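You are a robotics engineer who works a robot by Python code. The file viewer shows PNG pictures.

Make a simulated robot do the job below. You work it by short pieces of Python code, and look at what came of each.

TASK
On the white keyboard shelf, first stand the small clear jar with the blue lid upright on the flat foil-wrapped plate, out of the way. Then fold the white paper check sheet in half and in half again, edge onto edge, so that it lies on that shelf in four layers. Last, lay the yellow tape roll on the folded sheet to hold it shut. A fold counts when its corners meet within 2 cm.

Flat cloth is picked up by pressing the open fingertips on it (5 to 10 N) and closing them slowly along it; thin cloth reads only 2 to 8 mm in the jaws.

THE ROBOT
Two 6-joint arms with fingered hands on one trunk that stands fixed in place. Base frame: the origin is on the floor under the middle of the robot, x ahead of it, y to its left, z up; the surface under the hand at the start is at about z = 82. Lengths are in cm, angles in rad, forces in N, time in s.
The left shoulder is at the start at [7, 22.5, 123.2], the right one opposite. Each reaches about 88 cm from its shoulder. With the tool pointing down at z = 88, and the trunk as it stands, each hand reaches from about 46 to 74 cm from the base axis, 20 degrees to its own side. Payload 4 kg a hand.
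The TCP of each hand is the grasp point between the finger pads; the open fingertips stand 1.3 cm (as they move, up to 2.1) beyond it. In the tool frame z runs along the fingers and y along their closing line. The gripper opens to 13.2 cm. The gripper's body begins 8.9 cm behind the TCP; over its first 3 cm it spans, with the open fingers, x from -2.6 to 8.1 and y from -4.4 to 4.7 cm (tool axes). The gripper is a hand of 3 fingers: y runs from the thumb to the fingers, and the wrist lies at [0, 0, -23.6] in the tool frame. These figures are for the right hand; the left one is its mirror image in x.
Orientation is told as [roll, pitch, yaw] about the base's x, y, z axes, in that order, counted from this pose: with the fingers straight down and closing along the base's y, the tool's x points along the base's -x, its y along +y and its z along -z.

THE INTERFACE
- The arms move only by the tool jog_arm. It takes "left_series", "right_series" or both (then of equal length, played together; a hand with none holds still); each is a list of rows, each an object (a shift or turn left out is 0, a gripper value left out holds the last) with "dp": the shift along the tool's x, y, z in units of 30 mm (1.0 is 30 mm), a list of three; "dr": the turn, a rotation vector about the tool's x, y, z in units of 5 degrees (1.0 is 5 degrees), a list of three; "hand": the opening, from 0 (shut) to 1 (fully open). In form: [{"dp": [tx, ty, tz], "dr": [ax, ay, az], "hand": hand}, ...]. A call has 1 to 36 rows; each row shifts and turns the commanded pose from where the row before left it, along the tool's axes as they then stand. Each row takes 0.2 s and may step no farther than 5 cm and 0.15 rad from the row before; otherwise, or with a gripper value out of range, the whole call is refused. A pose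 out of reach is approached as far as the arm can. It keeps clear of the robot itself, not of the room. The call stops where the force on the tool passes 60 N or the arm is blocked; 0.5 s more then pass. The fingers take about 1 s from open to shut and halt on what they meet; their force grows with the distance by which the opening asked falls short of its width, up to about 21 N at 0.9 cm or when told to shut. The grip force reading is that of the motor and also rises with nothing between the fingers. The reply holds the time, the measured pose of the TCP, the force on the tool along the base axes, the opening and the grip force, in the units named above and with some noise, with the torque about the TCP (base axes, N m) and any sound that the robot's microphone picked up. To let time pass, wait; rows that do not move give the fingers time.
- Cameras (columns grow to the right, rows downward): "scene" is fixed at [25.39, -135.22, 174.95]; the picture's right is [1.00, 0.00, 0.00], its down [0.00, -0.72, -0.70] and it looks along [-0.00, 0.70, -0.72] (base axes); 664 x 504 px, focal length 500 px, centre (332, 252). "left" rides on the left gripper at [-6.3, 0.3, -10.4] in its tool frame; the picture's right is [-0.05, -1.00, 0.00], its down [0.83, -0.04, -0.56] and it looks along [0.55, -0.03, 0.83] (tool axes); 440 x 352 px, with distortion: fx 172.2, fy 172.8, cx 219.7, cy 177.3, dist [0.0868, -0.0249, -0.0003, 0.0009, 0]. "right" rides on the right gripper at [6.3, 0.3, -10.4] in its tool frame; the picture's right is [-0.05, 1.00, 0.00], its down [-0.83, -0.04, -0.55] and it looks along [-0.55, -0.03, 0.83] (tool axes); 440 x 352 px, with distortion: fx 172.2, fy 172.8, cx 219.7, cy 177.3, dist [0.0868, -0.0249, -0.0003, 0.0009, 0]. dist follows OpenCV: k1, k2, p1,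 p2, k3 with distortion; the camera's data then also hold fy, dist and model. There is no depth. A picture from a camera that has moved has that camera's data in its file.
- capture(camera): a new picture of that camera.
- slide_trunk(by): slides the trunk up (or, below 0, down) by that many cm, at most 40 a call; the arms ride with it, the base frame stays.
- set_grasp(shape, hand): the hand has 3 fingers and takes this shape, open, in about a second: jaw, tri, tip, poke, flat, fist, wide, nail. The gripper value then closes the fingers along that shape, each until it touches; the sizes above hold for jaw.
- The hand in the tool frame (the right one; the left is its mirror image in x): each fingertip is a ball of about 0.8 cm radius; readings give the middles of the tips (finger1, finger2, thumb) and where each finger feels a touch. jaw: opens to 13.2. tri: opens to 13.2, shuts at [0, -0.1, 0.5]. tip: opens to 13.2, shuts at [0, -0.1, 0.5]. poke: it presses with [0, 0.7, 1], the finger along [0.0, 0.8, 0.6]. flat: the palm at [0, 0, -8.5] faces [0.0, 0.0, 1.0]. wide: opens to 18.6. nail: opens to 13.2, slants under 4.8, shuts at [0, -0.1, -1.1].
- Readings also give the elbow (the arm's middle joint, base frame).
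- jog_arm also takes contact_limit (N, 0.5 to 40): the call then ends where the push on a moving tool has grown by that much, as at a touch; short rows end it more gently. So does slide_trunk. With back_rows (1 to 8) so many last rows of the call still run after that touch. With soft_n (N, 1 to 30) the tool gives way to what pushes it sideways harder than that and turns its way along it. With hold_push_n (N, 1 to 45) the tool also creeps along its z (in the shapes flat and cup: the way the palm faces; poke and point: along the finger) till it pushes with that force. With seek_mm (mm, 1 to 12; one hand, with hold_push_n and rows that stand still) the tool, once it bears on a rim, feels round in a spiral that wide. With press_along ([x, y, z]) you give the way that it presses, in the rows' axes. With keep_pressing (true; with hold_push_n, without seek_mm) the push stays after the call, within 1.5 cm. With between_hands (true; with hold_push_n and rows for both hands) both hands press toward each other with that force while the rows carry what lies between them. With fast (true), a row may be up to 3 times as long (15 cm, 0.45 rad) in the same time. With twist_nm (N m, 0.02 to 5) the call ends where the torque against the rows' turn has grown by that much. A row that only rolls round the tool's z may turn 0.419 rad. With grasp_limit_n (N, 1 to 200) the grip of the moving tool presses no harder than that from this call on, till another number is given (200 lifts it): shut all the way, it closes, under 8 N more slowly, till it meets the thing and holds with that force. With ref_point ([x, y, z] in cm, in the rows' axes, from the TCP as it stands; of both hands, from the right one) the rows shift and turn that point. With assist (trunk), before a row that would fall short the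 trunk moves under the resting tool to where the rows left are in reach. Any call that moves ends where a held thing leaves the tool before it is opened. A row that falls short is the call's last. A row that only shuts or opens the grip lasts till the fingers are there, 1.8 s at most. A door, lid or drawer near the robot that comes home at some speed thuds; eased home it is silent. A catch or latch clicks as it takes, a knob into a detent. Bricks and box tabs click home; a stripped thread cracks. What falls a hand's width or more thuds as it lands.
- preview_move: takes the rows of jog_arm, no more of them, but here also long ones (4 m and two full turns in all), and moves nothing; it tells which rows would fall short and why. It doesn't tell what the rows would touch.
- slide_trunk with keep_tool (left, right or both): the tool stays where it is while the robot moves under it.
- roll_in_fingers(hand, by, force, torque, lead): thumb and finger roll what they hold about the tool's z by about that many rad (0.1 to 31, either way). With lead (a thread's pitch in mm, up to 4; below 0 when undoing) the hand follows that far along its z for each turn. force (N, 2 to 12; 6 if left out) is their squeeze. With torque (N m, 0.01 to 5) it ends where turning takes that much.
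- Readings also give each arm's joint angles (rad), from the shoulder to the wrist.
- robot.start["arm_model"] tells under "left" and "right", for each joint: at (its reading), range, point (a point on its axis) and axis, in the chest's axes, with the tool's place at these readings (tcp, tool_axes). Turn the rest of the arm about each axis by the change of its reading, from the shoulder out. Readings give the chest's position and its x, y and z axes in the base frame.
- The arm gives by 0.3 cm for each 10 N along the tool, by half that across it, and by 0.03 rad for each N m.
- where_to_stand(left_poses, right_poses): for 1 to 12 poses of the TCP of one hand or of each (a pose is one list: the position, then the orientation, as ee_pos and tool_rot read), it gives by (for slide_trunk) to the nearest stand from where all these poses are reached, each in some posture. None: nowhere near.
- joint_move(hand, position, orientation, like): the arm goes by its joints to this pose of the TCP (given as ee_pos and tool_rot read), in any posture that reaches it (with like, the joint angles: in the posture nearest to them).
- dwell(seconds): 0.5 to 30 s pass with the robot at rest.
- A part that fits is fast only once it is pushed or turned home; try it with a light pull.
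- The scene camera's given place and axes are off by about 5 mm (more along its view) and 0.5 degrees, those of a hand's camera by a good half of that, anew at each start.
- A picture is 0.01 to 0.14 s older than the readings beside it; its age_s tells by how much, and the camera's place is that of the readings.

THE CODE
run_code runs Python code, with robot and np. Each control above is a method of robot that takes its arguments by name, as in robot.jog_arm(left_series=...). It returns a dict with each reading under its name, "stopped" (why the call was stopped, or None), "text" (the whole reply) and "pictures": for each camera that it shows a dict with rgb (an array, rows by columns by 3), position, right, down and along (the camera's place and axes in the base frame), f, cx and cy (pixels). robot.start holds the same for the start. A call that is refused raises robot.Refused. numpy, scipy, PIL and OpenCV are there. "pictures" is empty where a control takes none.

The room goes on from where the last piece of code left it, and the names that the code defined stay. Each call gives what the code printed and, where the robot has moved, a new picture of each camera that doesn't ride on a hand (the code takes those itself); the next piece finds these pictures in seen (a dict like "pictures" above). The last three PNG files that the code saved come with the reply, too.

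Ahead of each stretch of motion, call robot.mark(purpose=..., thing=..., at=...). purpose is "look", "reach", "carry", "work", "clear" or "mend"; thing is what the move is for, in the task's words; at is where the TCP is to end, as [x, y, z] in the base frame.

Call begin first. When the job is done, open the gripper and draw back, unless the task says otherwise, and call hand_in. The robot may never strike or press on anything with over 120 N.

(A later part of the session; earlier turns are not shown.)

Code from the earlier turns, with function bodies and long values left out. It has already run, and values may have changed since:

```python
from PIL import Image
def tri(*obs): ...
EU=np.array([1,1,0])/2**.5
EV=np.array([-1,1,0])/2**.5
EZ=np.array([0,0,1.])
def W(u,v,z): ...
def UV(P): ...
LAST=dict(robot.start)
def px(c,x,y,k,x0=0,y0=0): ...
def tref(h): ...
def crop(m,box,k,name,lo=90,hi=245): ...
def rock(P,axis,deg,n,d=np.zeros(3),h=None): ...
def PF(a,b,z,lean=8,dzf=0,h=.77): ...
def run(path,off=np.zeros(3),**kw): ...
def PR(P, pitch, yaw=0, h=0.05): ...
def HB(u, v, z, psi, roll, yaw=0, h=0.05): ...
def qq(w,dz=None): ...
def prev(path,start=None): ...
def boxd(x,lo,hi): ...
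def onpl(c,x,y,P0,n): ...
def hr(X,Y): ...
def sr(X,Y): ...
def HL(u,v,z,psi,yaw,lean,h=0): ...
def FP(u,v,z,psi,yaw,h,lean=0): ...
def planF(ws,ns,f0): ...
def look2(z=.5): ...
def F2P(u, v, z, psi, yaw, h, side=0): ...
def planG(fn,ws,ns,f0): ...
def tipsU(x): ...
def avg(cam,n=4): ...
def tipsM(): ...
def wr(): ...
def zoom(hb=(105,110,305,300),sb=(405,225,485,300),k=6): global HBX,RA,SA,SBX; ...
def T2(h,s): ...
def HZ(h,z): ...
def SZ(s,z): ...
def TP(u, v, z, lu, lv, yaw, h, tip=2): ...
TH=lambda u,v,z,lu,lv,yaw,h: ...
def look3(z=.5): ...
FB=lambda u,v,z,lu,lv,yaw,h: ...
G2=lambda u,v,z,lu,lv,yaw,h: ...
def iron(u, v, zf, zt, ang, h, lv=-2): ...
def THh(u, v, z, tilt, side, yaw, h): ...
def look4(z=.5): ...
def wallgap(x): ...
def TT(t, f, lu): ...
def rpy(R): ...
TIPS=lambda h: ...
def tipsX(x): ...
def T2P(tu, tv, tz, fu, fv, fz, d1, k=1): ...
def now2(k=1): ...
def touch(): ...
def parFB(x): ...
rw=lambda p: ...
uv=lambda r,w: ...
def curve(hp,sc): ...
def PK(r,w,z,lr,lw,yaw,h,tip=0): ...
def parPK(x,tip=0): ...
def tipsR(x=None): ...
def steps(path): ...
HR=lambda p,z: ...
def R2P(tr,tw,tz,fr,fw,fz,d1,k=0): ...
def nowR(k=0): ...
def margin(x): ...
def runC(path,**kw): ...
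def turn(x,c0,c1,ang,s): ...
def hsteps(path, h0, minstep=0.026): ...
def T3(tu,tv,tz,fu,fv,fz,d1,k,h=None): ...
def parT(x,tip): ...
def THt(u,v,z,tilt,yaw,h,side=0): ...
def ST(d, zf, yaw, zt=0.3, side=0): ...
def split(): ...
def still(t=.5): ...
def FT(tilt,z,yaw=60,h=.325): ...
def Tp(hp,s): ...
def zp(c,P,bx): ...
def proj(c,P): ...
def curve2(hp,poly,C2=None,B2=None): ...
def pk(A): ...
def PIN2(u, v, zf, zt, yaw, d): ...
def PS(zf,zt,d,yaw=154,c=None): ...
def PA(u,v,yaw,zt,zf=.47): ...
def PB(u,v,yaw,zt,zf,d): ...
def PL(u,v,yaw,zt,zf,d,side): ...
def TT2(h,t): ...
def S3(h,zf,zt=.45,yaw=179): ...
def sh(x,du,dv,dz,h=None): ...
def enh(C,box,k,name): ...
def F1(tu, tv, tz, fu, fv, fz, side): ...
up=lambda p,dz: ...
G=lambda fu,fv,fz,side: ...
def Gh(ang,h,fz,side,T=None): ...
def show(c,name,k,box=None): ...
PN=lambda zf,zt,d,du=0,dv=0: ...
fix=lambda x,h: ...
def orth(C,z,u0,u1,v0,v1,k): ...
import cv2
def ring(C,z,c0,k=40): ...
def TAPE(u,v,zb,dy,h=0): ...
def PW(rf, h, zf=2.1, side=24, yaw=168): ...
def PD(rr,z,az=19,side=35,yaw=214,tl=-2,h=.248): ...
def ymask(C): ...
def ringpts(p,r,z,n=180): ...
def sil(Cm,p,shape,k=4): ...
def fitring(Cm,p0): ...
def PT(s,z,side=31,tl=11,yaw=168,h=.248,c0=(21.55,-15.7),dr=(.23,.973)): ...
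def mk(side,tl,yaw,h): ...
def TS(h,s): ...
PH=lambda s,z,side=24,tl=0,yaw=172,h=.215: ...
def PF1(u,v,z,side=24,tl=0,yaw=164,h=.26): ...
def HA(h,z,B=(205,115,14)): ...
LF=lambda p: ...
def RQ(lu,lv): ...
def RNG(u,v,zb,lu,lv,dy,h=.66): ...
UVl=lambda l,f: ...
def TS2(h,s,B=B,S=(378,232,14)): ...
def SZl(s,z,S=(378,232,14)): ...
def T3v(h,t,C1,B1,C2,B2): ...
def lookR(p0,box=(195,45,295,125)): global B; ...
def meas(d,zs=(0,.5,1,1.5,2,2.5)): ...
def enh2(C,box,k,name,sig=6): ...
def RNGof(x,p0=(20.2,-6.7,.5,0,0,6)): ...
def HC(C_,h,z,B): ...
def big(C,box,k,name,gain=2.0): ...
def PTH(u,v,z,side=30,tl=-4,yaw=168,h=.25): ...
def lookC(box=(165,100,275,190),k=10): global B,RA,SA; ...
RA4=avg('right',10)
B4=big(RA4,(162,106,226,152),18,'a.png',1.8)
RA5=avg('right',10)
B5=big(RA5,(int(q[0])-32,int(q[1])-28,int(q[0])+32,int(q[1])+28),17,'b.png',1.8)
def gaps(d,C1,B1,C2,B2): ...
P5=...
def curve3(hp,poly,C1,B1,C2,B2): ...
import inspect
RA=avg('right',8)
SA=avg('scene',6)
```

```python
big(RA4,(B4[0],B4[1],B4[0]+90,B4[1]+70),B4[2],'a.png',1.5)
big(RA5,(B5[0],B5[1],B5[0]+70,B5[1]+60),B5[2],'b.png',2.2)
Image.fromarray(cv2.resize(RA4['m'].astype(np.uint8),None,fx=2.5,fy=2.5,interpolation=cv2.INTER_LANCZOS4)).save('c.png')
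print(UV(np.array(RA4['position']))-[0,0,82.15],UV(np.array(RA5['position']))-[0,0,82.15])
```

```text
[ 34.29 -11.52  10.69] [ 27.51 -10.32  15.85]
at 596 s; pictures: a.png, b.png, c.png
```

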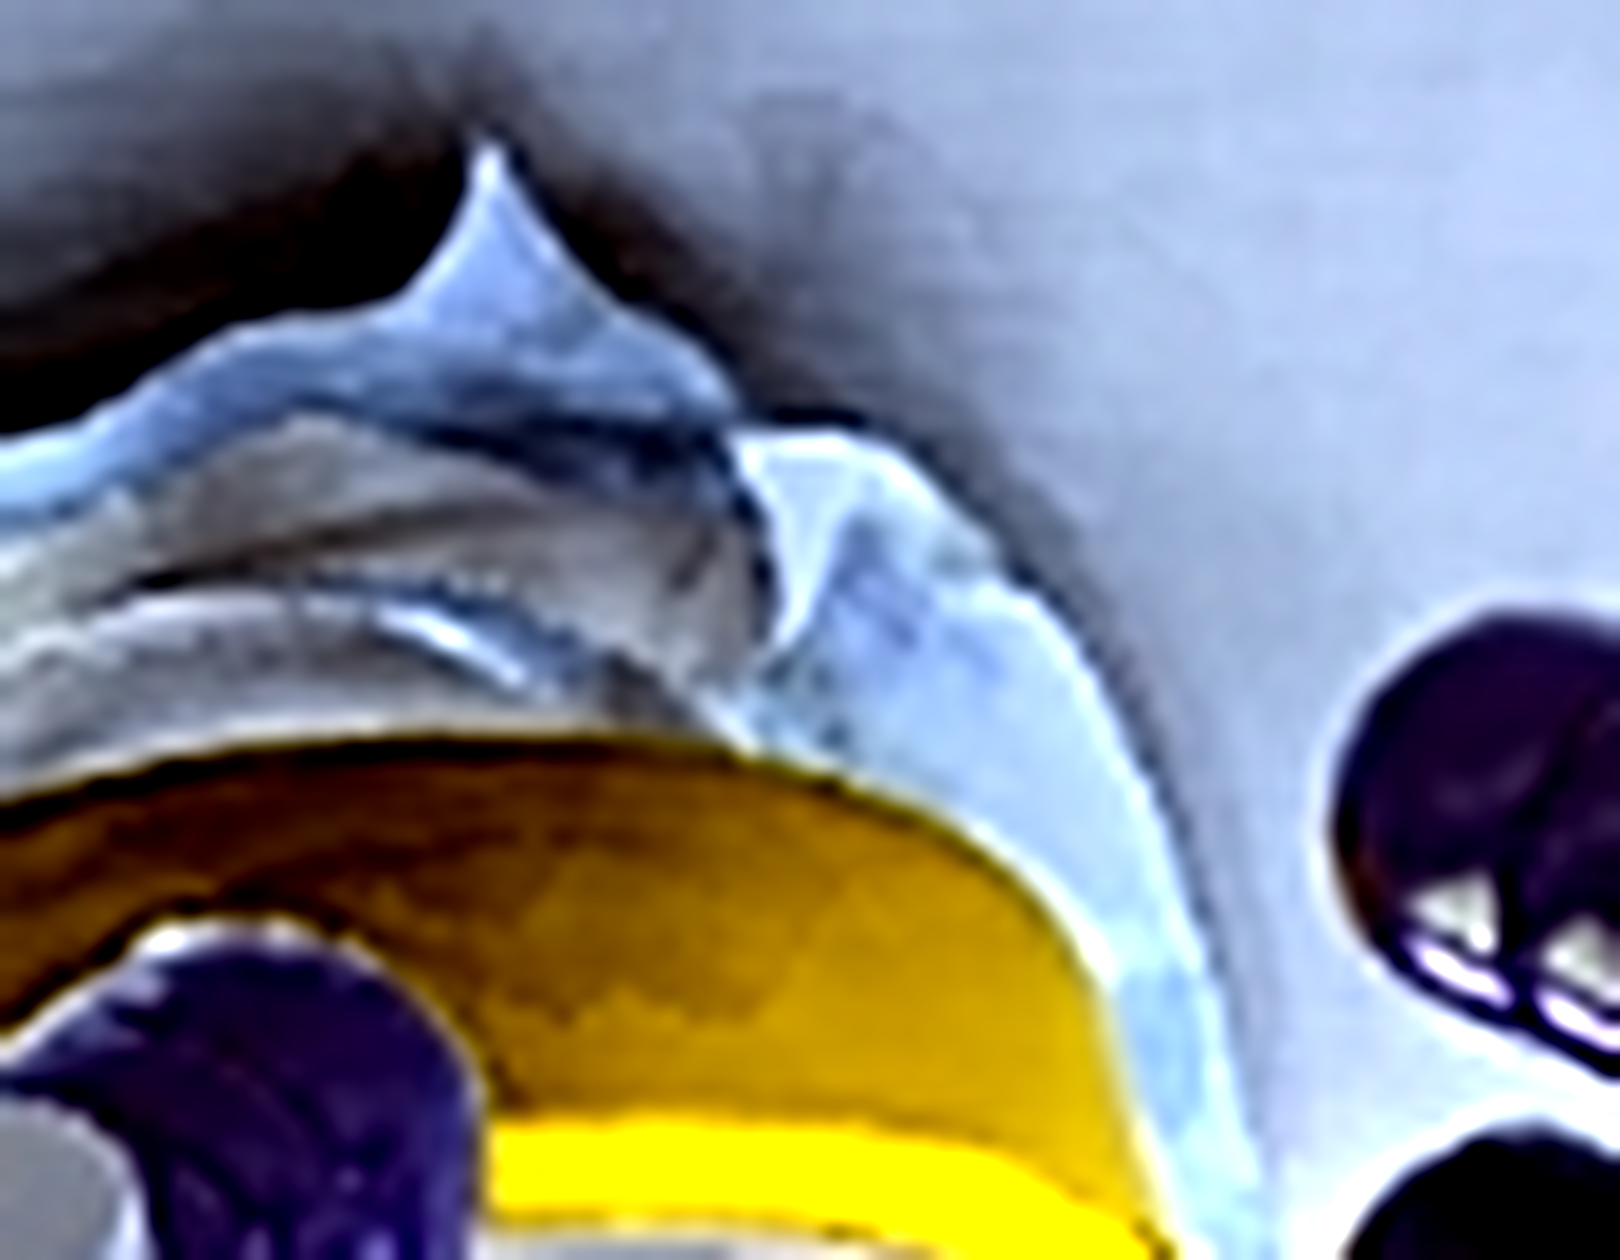

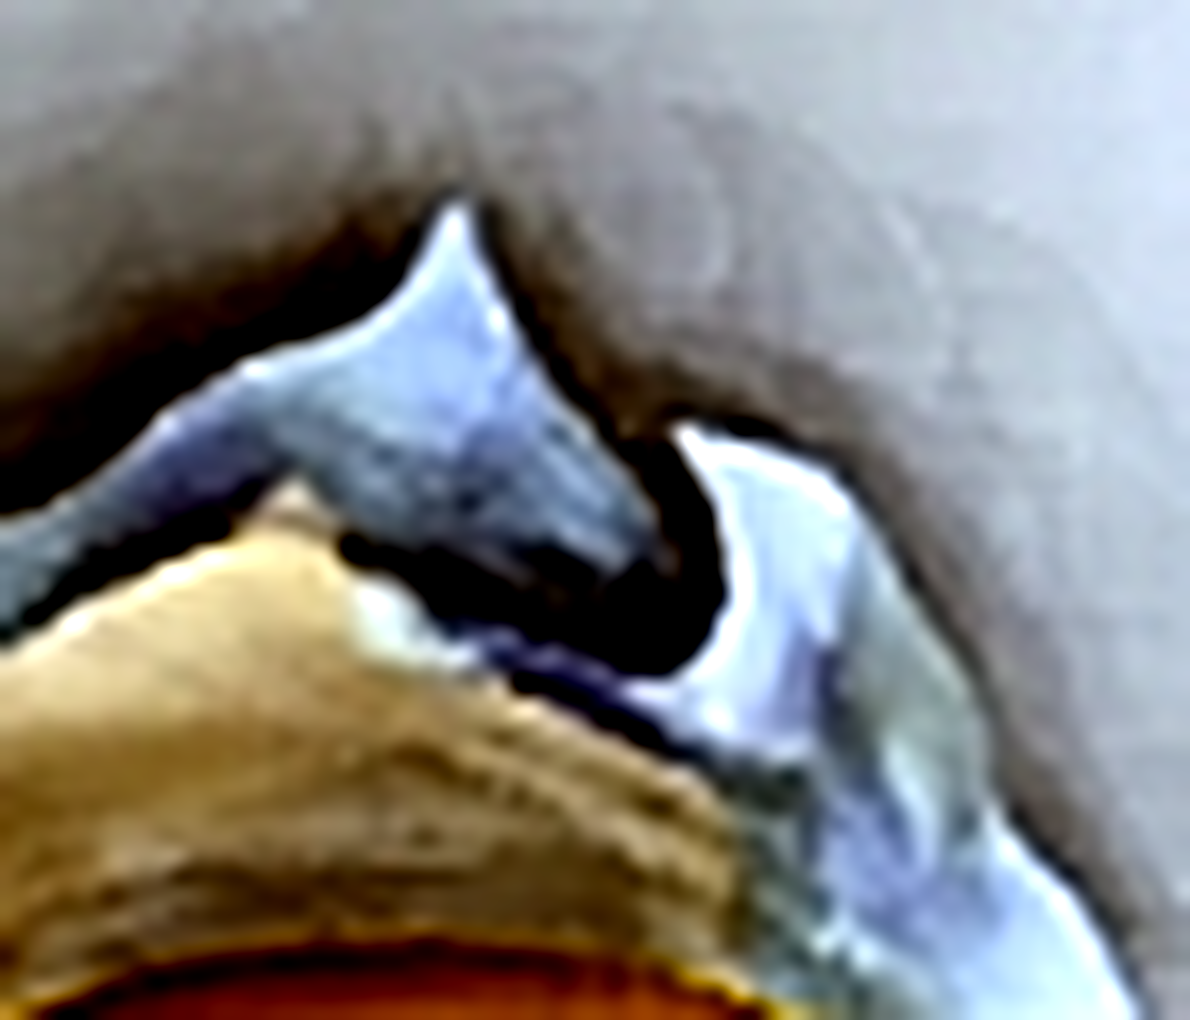

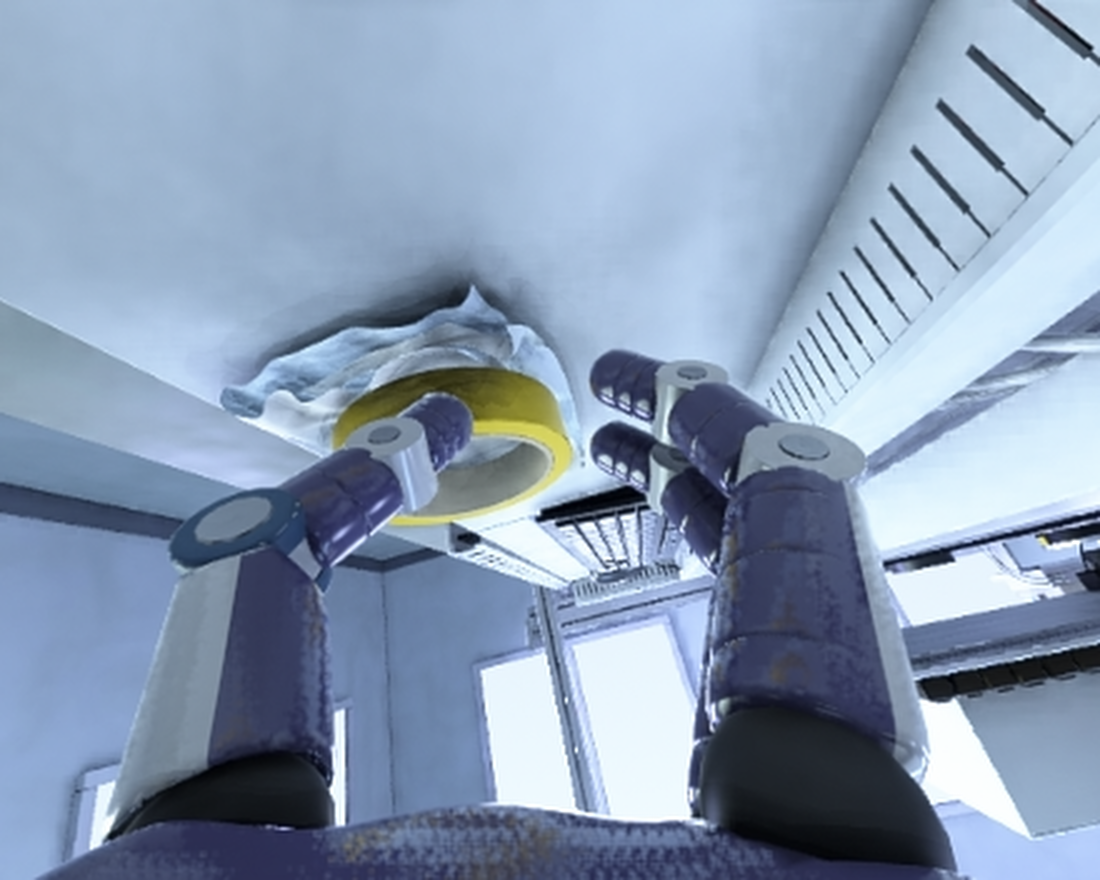

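```python
L_=[]
for k,v in list(globals().items()):
    if isinstance(v,dict) and 'm' in v and 'position' in v:
        L_.append((k,v['m'].shape[1],(UV(np.array(v['position']))-[0,0,82.15]).round(1).tolist()))
print([x for x in L_ if x[1]==440][-40:])
print([x[0] for x in L_ if x[1]!=440][-20:])
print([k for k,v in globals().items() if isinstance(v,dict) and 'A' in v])
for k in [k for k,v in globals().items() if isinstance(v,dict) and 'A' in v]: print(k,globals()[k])
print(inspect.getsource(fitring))
```

```text
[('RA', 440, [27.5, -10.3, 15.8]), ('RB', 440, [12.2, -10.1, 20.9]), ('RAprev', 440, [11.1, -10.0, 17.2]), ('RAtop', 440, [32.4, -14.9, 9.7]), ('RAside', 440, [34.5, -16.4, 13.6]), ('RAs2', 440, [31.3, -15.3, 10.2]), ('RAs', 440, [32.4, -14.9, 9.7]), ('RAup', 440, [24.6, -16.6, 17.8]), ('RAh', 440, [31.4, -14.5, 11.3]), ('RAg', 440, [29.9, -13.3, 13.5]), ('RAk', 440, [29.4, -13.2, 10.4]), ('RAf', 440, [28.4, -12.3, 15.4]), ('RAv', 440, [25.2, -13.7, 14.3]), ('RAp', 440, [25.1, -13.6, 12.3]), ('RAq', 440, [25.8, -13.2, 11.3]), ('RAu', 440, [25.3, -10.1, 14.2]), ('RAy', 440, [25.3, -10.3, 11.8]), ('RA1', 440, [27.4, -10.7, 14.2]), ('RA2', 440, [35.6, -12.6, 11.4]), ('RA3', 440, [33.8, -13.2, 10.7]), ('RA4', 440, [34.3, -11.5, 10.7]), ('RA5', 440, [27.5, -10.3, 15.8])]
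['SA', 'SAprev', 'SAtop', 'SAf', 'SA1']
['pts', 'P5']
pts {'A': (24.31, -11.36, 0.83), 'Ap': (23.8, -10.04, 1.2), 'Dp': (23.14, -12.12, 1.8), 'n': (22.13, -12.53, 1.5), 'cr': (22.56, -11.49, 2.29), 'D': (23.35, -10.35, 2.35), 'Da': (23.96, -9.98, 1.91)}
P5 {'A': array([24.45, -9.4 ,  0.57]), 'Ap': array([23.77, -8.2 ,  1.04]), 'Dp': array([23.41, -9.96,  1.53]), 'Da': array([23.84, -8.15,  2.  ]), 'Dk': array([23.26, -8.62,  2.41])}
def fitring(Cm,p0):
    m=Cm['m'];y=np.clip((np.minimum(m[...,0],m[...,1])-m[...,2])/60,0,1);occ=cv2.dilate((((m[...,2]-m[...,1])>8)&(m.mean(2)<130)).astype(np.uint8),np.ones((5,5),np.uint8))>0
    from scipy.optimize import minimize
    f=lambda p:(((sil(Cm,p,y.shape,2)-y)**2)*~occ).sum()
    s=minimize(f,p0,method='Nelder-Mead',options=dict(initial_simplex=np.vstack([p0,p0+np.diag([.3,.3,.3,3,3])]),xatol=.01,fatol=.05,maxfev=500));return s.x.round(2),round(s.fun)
at 596 s; pictures: none, as the robot has not moved
```

```python
def ringpos(C):
    return fitring(C,np.array([17.5,-6.5,1.1,0,0]))
def tile(names,cen,half=(34,28),k=9,gain=1.6):
    ims=[]
    for n,c in zip(names,cen):
        C=globals()[n];q=np.ravel(proj(C,W(c[0],c[1],82.15+c[2])));x,y=int(q[0]),int(q[1])
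        big(C,(x-half[0],y-half[1],x+half[0],y+half[1]),k,'t.png',gain);im=np.array(Image.open('t.png'));im=np.ascontiguousarray(im[::-1,::-1])
        cv2.putText(im,n,(5,25),0,.9,(255,0,0),2);ims.append(im)
    rows=[np.hstack(ims[i:i+3]) for i in range(0,len(ims),3)];return np.vstack(rows)
import os
n1=['RA1','RA2','RA3','RA4','RA5','RAy'];c1=[(23.5,-10.3,1.6)]*3+[(23.6,-8.7,1.6)]*2+[(23.5,-10.3,1.6)]
Image.fromarray(tile(n1,c1)).save('a.png')
n2=['RAtop','RAs2','RAh','RAg','RAk','RAq'];Image.fromarray(tile(n2,[(23.3,-11,1.6)]*6,half=(44,36),k=7)).save('b.png')
```

```text
at 596 s; pictures: a.png, t.png, b.png
```

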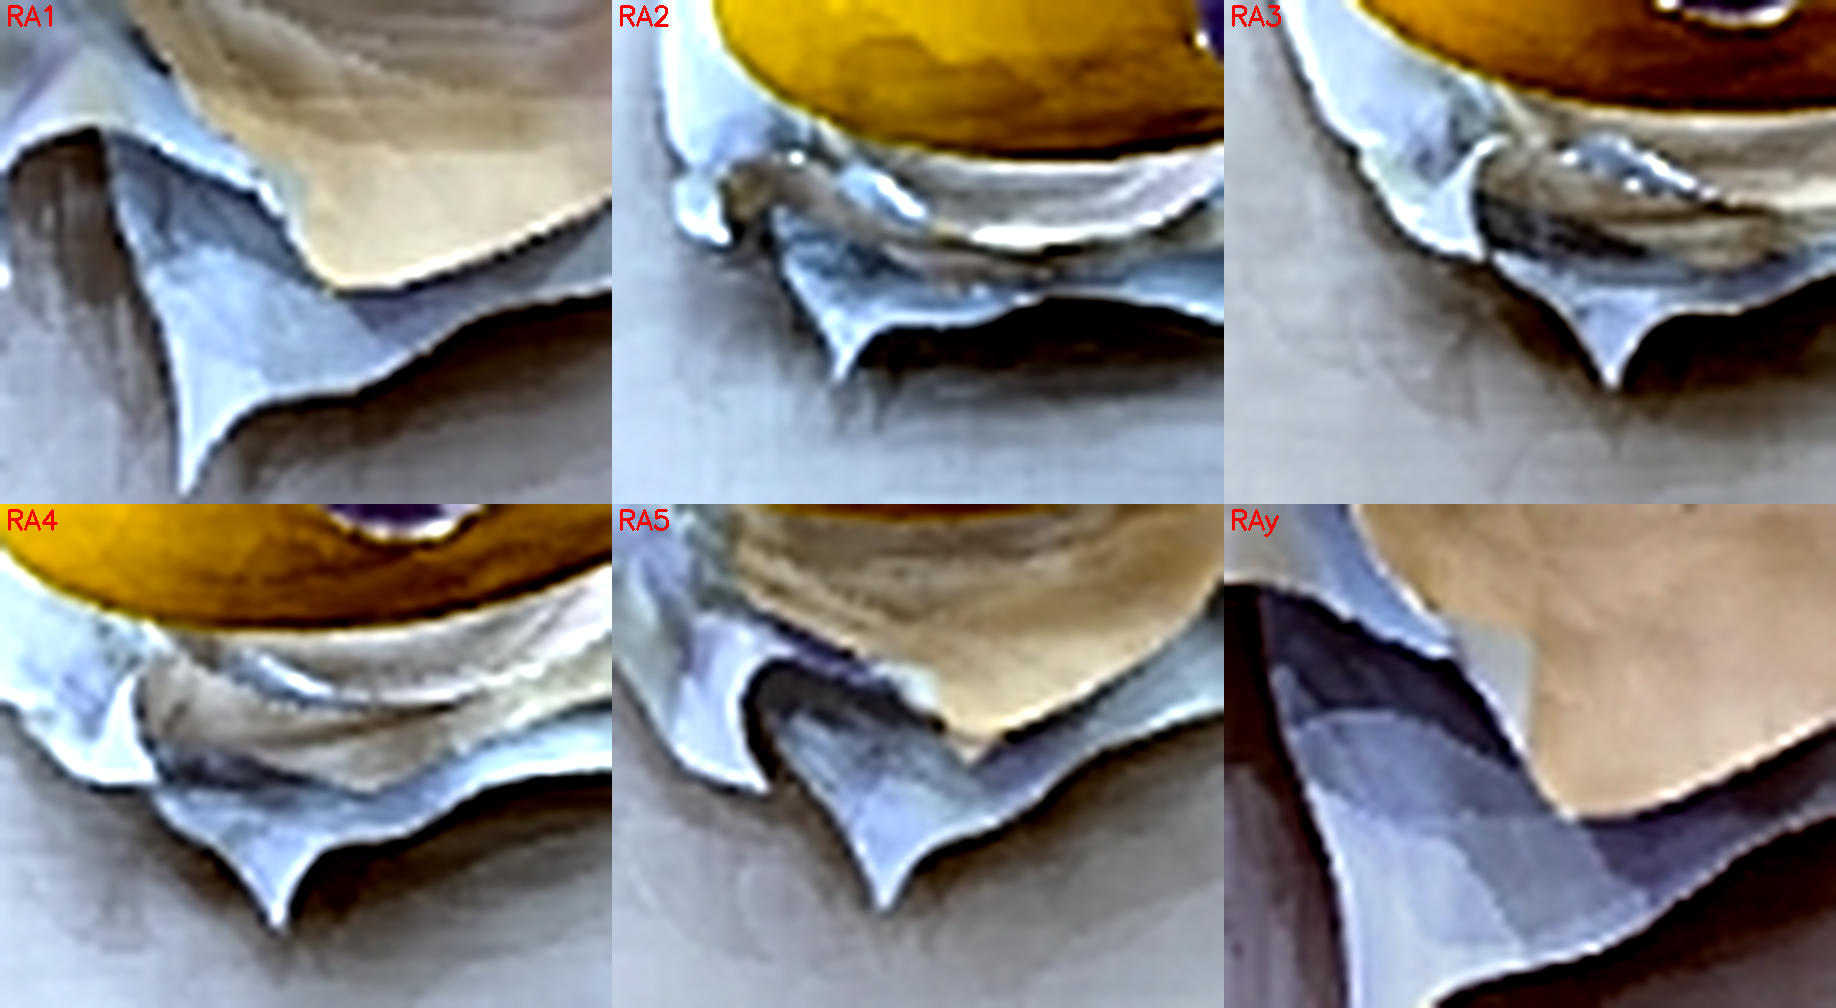

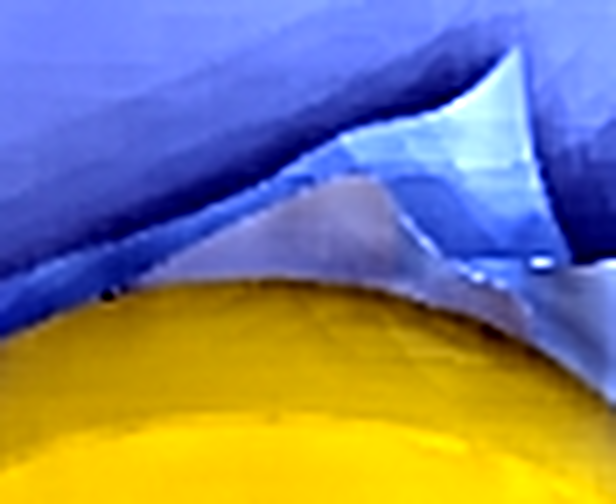

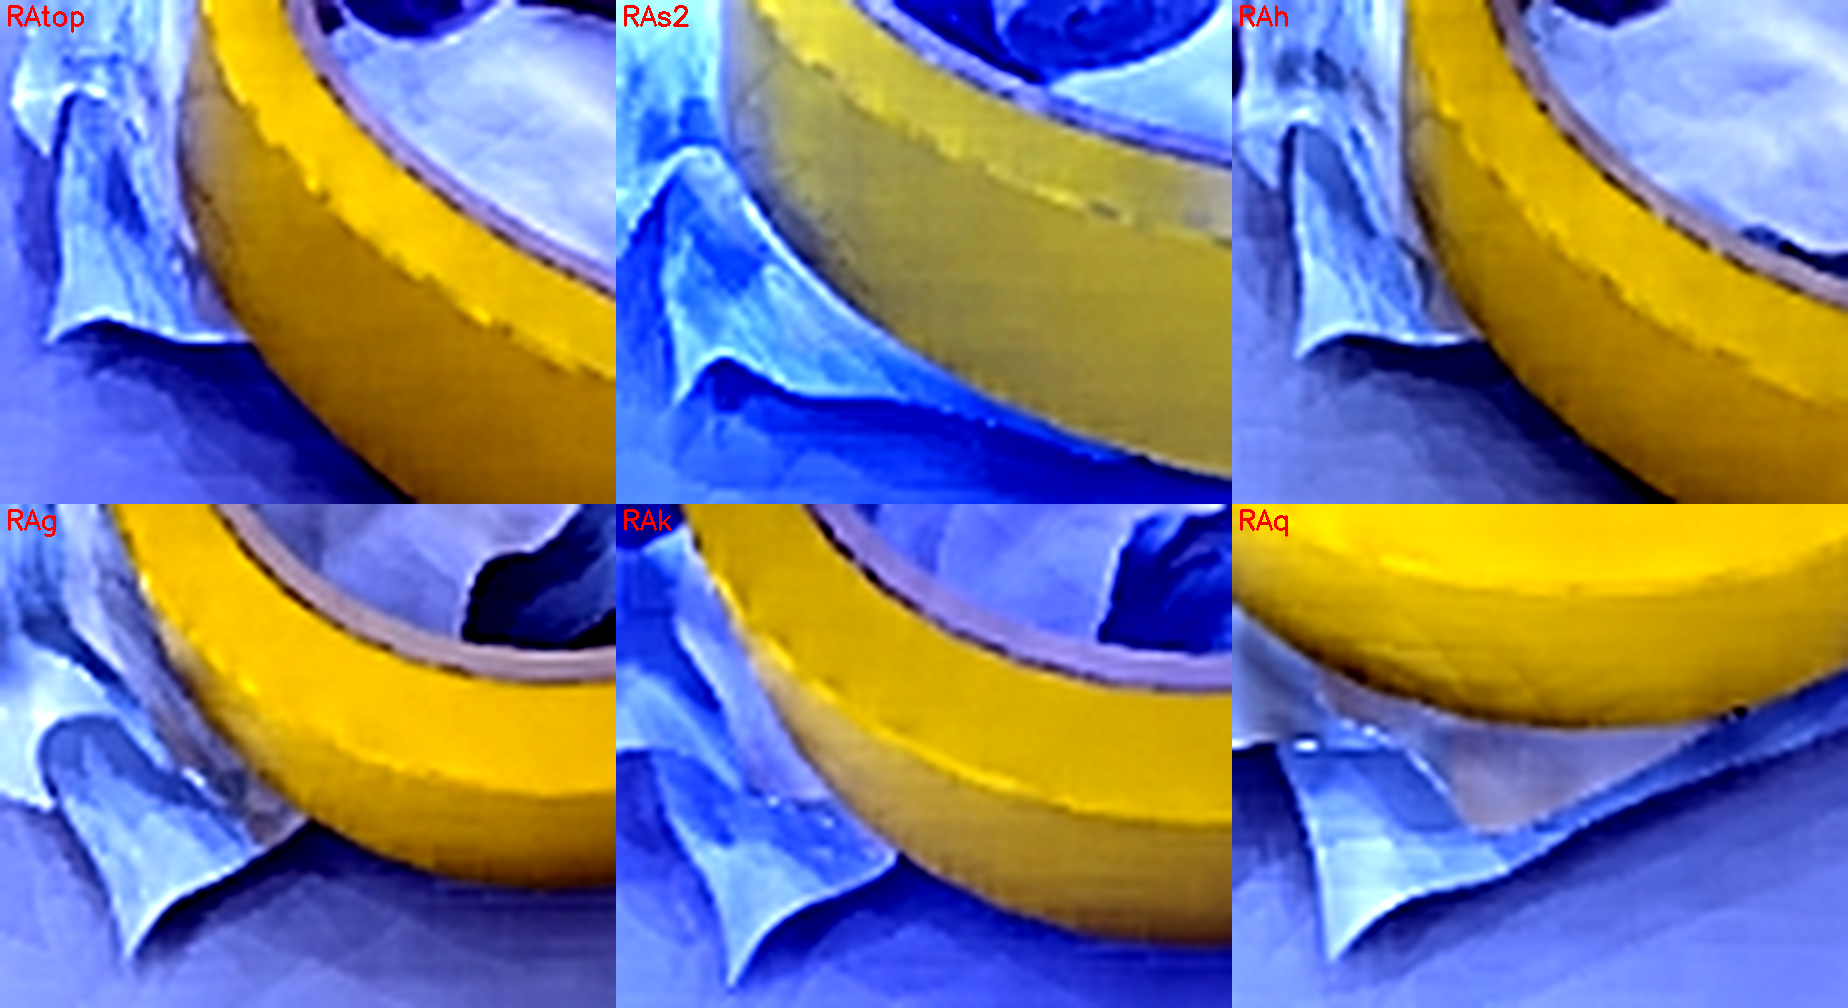

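```python
print(fitring(RA,np.array([16.7,-5.4,1.15,0,0])))
for y in (110,125,140,170,200,213,222,228):
    print(y,margin(FB(16.7,-5.4,4.7,0,0,y,.515)))
print(TIPS(0),TIPS(.26),TIPS(.5),LAST['right_fingertips'])
# bend pose from the corner frame
def cframe(beta):
    b=np.radians(beta);o=np.cos(b)*EU+np.sin(b)*EV;l=np.sin(b)*EU-np.cos(b)*EV;return o,l
def bendR(beta,gam,psi):
    o,l=cframe(beta);g=np.radians(gam);s=np.radians(psi)
    e=-np.cos(g)*o+np.sin(g)*EZ;n=np.sin(g)*o+np.cos(g)*EZ;m=np.cos(s)*l+np.sin(s)*n
    a=np.array([-1.22,1.72,.1]);a/=np.linalg.norm(a);b=np.array([1.,0,0]);b=b-a*(a@b);b/=np.linalg.norm(b)
    return np.c_[e,m,np.cross(e,m)]@np.c_[a,b,np.cross(a,b)].T
def THP(P,R,h): return (P-R@np.array([0,-h*6.6-.92,.42]),R,h)
for be in (30,46,60):
  for psi in (20,30,40):
    R=bendR(be,37,psi);x=THP(W(21.7,2.6,82.15+.8),R,0)
    print(be,psi,margin(x),'wrist',np.round([-R[:,2]@EU,-R[:,2]@EV,-R[2,2]],2),'x',np.round([R[:,0]@EU,R[:,0]@EV,R[2,0]],2),'y',np.round([R[:,1]@EU,R[:,1]@EV,R[2,1]],2))
print(np.cross(EU,EV))
```

```text
(array([16.87, -5.48,  1.17,  1.53, -0.72]), 172)
110 (0.53, 1.99)
125 (0.53, 1.99)
140 (0.53, 1.99)
170 (0.53, 1.99)
200 (0.53, 1.99)
213 (0.34, 1.99)
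222 (0.18, 1.99)
228 (0.07, 1.99)
[[ 1.22  0.8   0.52]
 [-1.22  0.8   0.52]
 [ 0.   -0.92  0.42]] [[ 1.22  2.52  0.52]
 [-1.22  2.52  0.52]
 [ 0.   -2.64  0.42]] [[ 1.22  4.1   0.52]
 [-1.22  4.1   0.52]
 [ 0.   -4.22  0.42]] [[1.24, 2.49, 0.62], [-1.27, 2.45, 0.52], [-0.07, -2.56, 0.39]]
30 20 (0.32, 1.23) wrist [0.33 0.62 0.71] x [ 0.93 -0.35 -0.12] y [-0.17 -0.7   0.69]
30 30 (0.31, 0.96) wrist [0.21 0.73 0.65] x [ 0.97 -0.26 -0.02] y [-0.15 -0.63  0.76]
30 40 (0.26, 0.78) wrist [0.09 0.82 0.57] x [ 0.99 -0.15  0.07] y [-0.14 -0.55  0.82]
46 20 (0.27, 0.82) wrist [0.15 0.69 0.71] x [ 0.99 -0.08 -0.12] y [ 0.03 -0.72  0.69]
46 30 (0.2, 0.57) wrist [0.   0.76 0.65] x [ 1.    0.02 -0.02] y [ 0.03 -0.65  0.76]
46 40 (0.18, 0.34) wrist [-0.14  0.81  0.57] x [0.99 0.12 0.07] y [ 0.01 -0.57  0.82]
60 20 (0.19, 0.49) wrist [-0.03  0.7   0.71] x [ 0.98  0.16 -0.12] y [ 0.2  -0.69  0.69]
60 30 (0.15, 0.2) wrist [-0.18  0.74  0.65] x [ 0.97  0.26 -0.02] y [ 0.18 -0.62  0.76]
60 40 (0.16, -0.12) wrist [-0.34  0.75  0.57] x [0.93 0.36 0.07] y [ 0.15 -0.55  0.82]
[ 0. -0.  1.]
at 596 s; pictures: none, as the robot has not moved
```

```python
robot.mark(purpose="reach",thing="yellow tape roll on the folded check sheet",at=[float(x) for x in W(16.78,-5.44,82.15+4.7)])
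print('F0',wr())
p=planG(FB,[(17.4,-5.8,5.7,1,.5,131,.5),(16.78,-5.44,5.2,0,0,125,.515),(16.78,-5.44,4.72,0,0,125,.515)],[6,3,3],(20.6,-7.6,5.6,6,3,160,.26))
r=runC(p+[p[-1]]*2)
RA=avg('right',4);SA=avg('scene',3)
Image.fromarray(cv2.resize(RA['m'].astype(np.uint8),None,fx=2.5,fy=2.5,interpolation=cv2.INTER_LANCZOS4)).save('a.png')
crop(SA['m'],(360,205,480,295),8,'b.png',60,255)
print(fitring(RA,np.array([16.7,-5.4,1.15,0,0])))
```

```text
F0 ('F uvz', array([-0.6,  0.2, -0.2]), 'M uvz', array([ 0.01, -0.02,  0.03]))
t 598.8 stop None w 6.68 gf 0.1 q [2.428, 0.953, 0.0, 1.782, 2.011, 0.737, -1.145]
[[14.0, -8.74, 4.15], [12.48, -6.82, 4.32], [20.16, -2.9, 4.5]] ('F uvz', array([-0.3,  0.6,  1.4]), 'M uvz', array([-0.01, -0.  ,  0.  ])) mean [0.27, 0.04, 1.66] touch [-, [-1.57, 4.33, 1.35], [-0.51, -4.79, 1.39]]
(array([16.83, -5.56,  0.83, -0.52,  0.02]), 231)
at 599 s; pictures: scene, a.png, b.png
```

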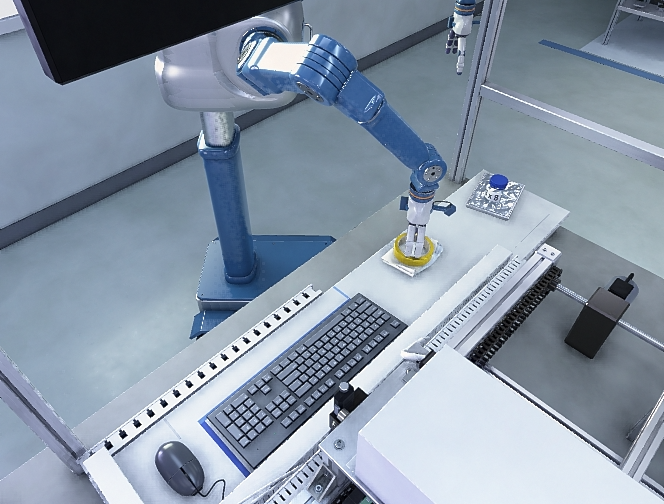

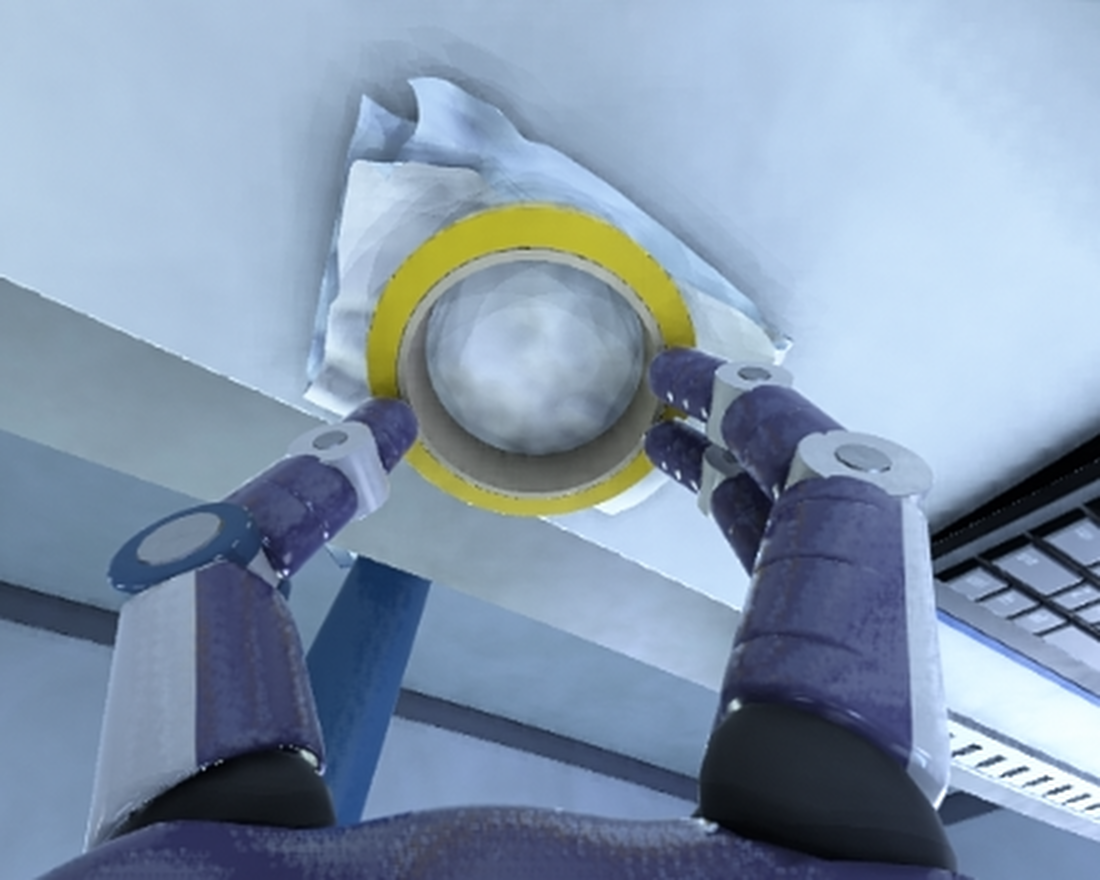

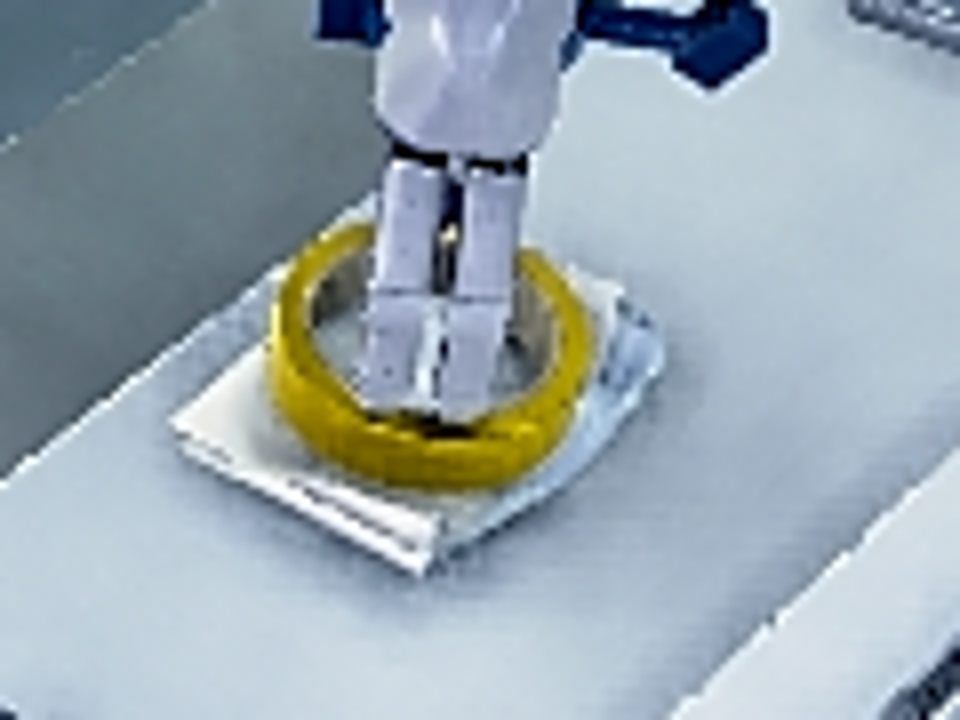

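```python
RA6=avg('right',10);B6=big(RA6,(120,20,220,100),14,'a.png',2.2)
print(UV(np.array(RA6['position']))-[0,0,82.15])
for n,p in P5.items():
    q=np.ravel(proj(RA6,W(p[0],p[1],82.15+p[2])));print(n,((q-[120,20]+.5)*14).round())
```

```text
[ 19.69 -11.36  15.24]
A [324. 238.]
Ap [357. 615.]
Dp [524. 249.]
Da [261. 624.]
Dk [392. 606.]
at 599 s; pictures: a.png
```

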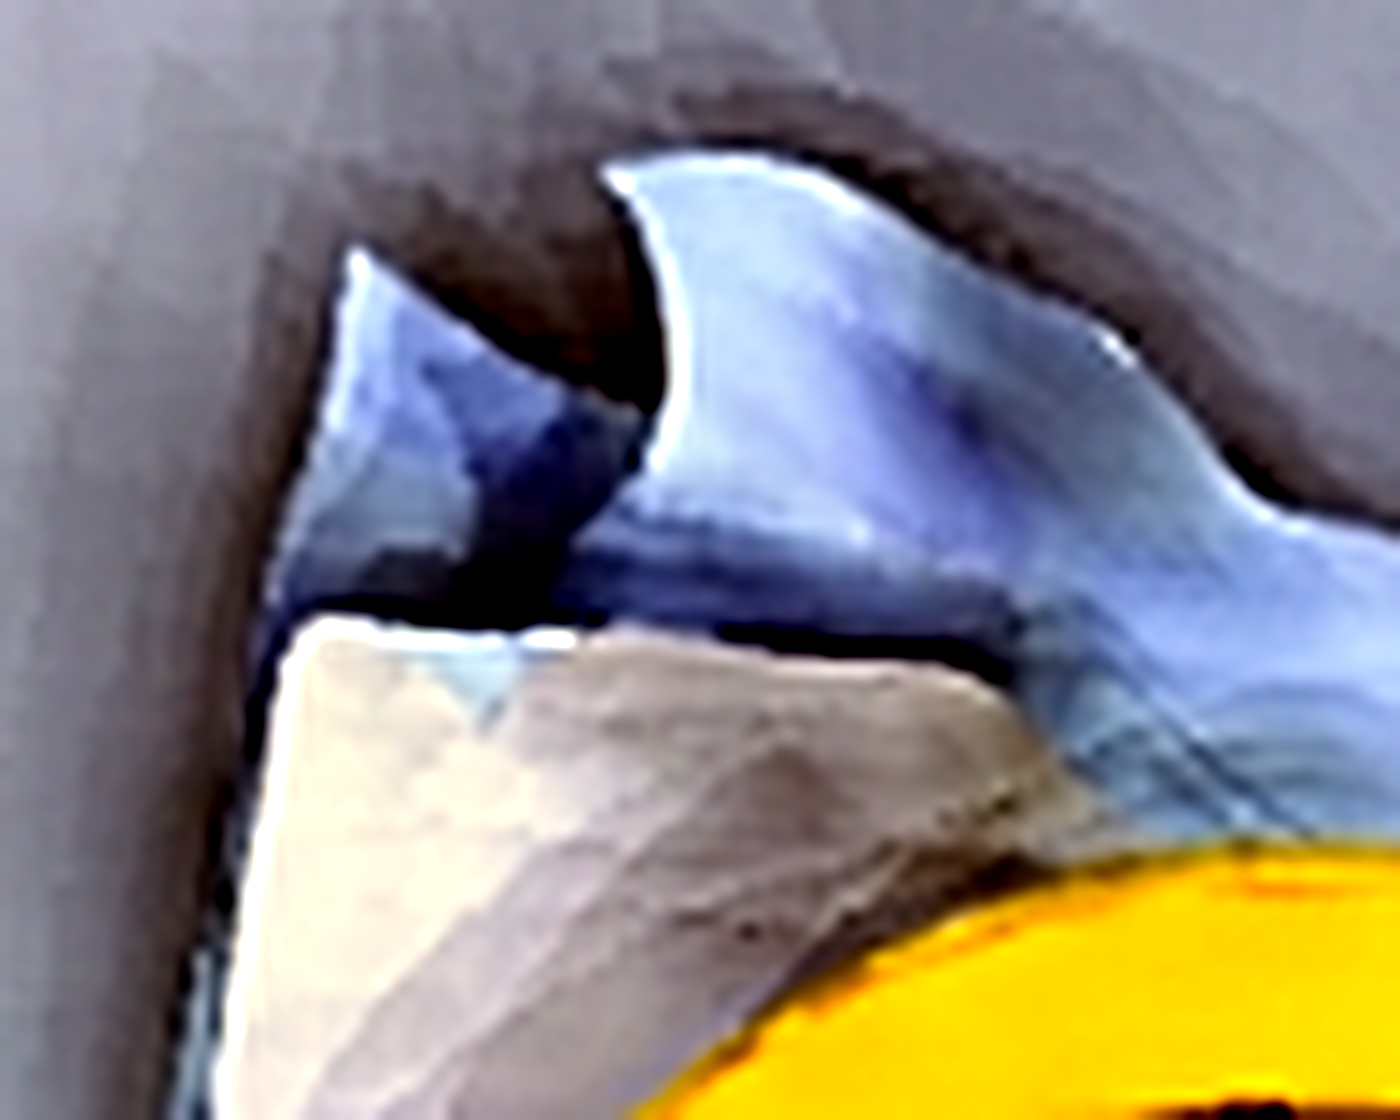

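```python
for n,h,z in (('Da',(305,625),1.9),('tri',(485,720),1.9),('tri',(485,720),2.3),('e1',(620,635),1.9),('e2',(950,665),1.6),('e2',(950,665),1.2),('e3',(1050,790),1.1),('f1',(250,850),1.7),('f2',(220,1100),1.6),('A',(355,250),.4),('Dp',(605,170),1.3)):
    print(n,z,HC(RA6,h,z,B6))
B7=big(RA6,(110,15,330,215),6,'a.png',2.2)
for h,z in (((1240,740),2),((1210,780),2),((1000,625),1.3),((790,500),1.3),((600,260),1),((80,860),1.3),((90,880),1.3)): print(h,HC(RA6,h,z,B7))
```

```text
Da 1.9 [23.7, -8.23]
tri 1.9 [22.91, -8.33]
tri 2.3 [22.82, -8.42]
e1 1.9 [22.51, -8.97]
e2 1.6 [21.24, -9.64]
e2 1.2 [21.28, -9.59]
e3 1.1 [20.66, -9.39]
f1 1.7 [23.73, -7.16]
f2 1.6 [23.58, -5.95]
A 0.4 [24.37, -9.41]
Dp 1.3 [23.26, -10.37]
(1240, 740) [10.55, -10.81]
(1210, 780) [10.43, -10.23]
(1000, 625) [13.91, -10.26]
(790, 500) [17.12, -10.03]
(600, 260) [20.27, -10.8]
(80, 860) [23.17, -0.35]
(90, 880) [22.96, -0.08]
at 599 s; pictures: a.png
```

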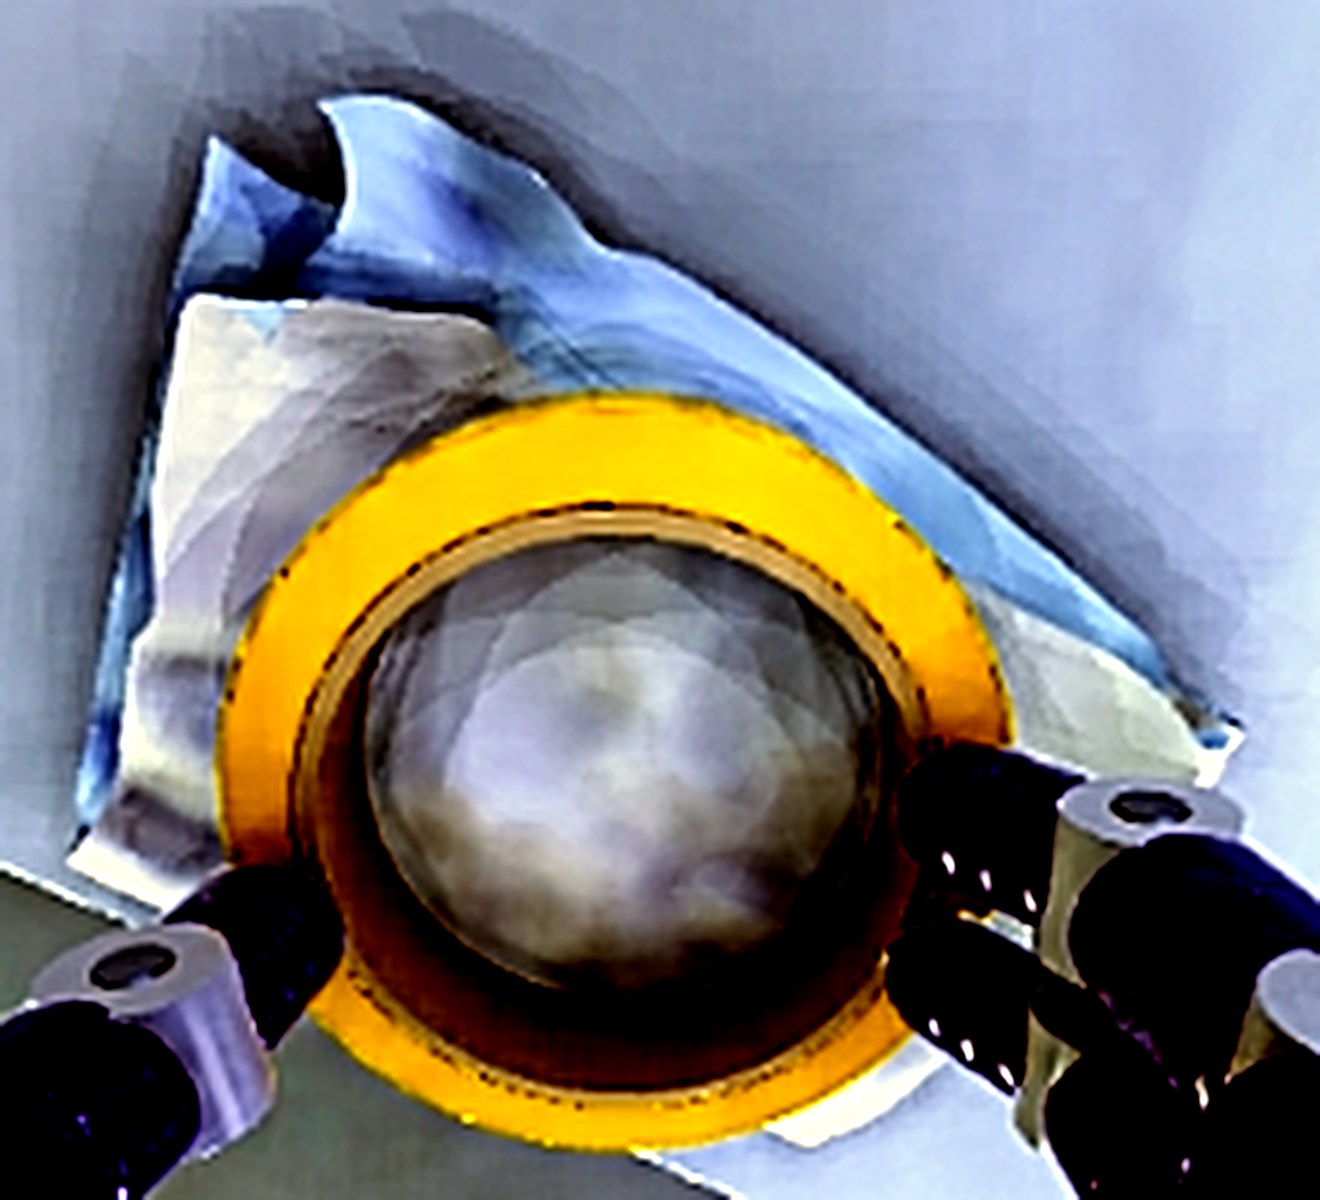

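```python
al=[]
for k,v in list(globals().items()):
    if isinstance(v,dict) and 'rgb' in v and 'position' in v and v['rgb'].shape[1]==440:
        al.append(k)
print(al)
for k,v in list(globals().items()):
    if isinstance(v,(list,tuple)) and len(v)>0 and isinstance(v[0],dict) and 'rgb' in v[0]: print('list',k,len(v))
import glob
print(sorted(glob.glob('*.png'))[:80])
def thumb(n,s=1.0):
    C=globals()[n];m=C.get('m',C['rgb']).astype(np.uint8);im=np.ascontiguousarray(cv2.resize(m[:250,60:400],None,fx=s,fy=s,interpolation=cv2.INTER_LANCZOS4));cv2.putText(im,n,(5,22),0,.7,(255,0,0),2);return im
ims=[thumb(n) for n in al]
while len(ims)%6: ims.append(ims[0]*0)
G=np.vstack([np.hstack(ims[i:i+6]) for i in range(0,len(ims),6)]);print(G.shape)
Image.fromarray(G[:1250]).save('a.png')
if len(G)>1250: Image.fromarray(G[1250:2500]).save('b.png')
```

```text
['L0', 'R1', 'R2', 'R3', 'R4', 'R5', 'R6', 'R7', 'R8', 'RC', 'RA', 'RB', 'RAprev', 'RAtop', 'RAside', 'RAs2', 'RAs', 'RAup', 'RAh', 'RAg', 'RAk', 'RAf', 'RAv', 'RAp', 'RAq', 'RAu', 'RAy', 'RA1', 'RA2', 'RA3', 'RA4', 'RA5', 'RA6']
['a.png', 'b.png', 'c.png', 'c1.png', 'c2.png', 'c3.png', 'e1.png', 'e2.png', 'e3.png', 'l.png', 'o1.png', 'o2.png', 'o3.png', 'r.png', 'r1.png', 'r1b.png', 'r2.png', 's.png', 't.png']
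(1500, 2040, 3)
at 599 s; pictures: none, as the robot has not moved
```

```python
print(os.getcwd())
sel=['RC','RB','RAprev','RAside','RAup','RAf','RAv','RAp','RAq','RAu','RAy','R8']
ims=[thumb(n,1.3) for n in sel]
Image.fromarray(np.vstack([np.hstack(ims[i:i+3]) for i in range(0,12,3)])).save('a.png')
```

```text
/workdir/runs/start0
at 599 s; pictures: a.png
```

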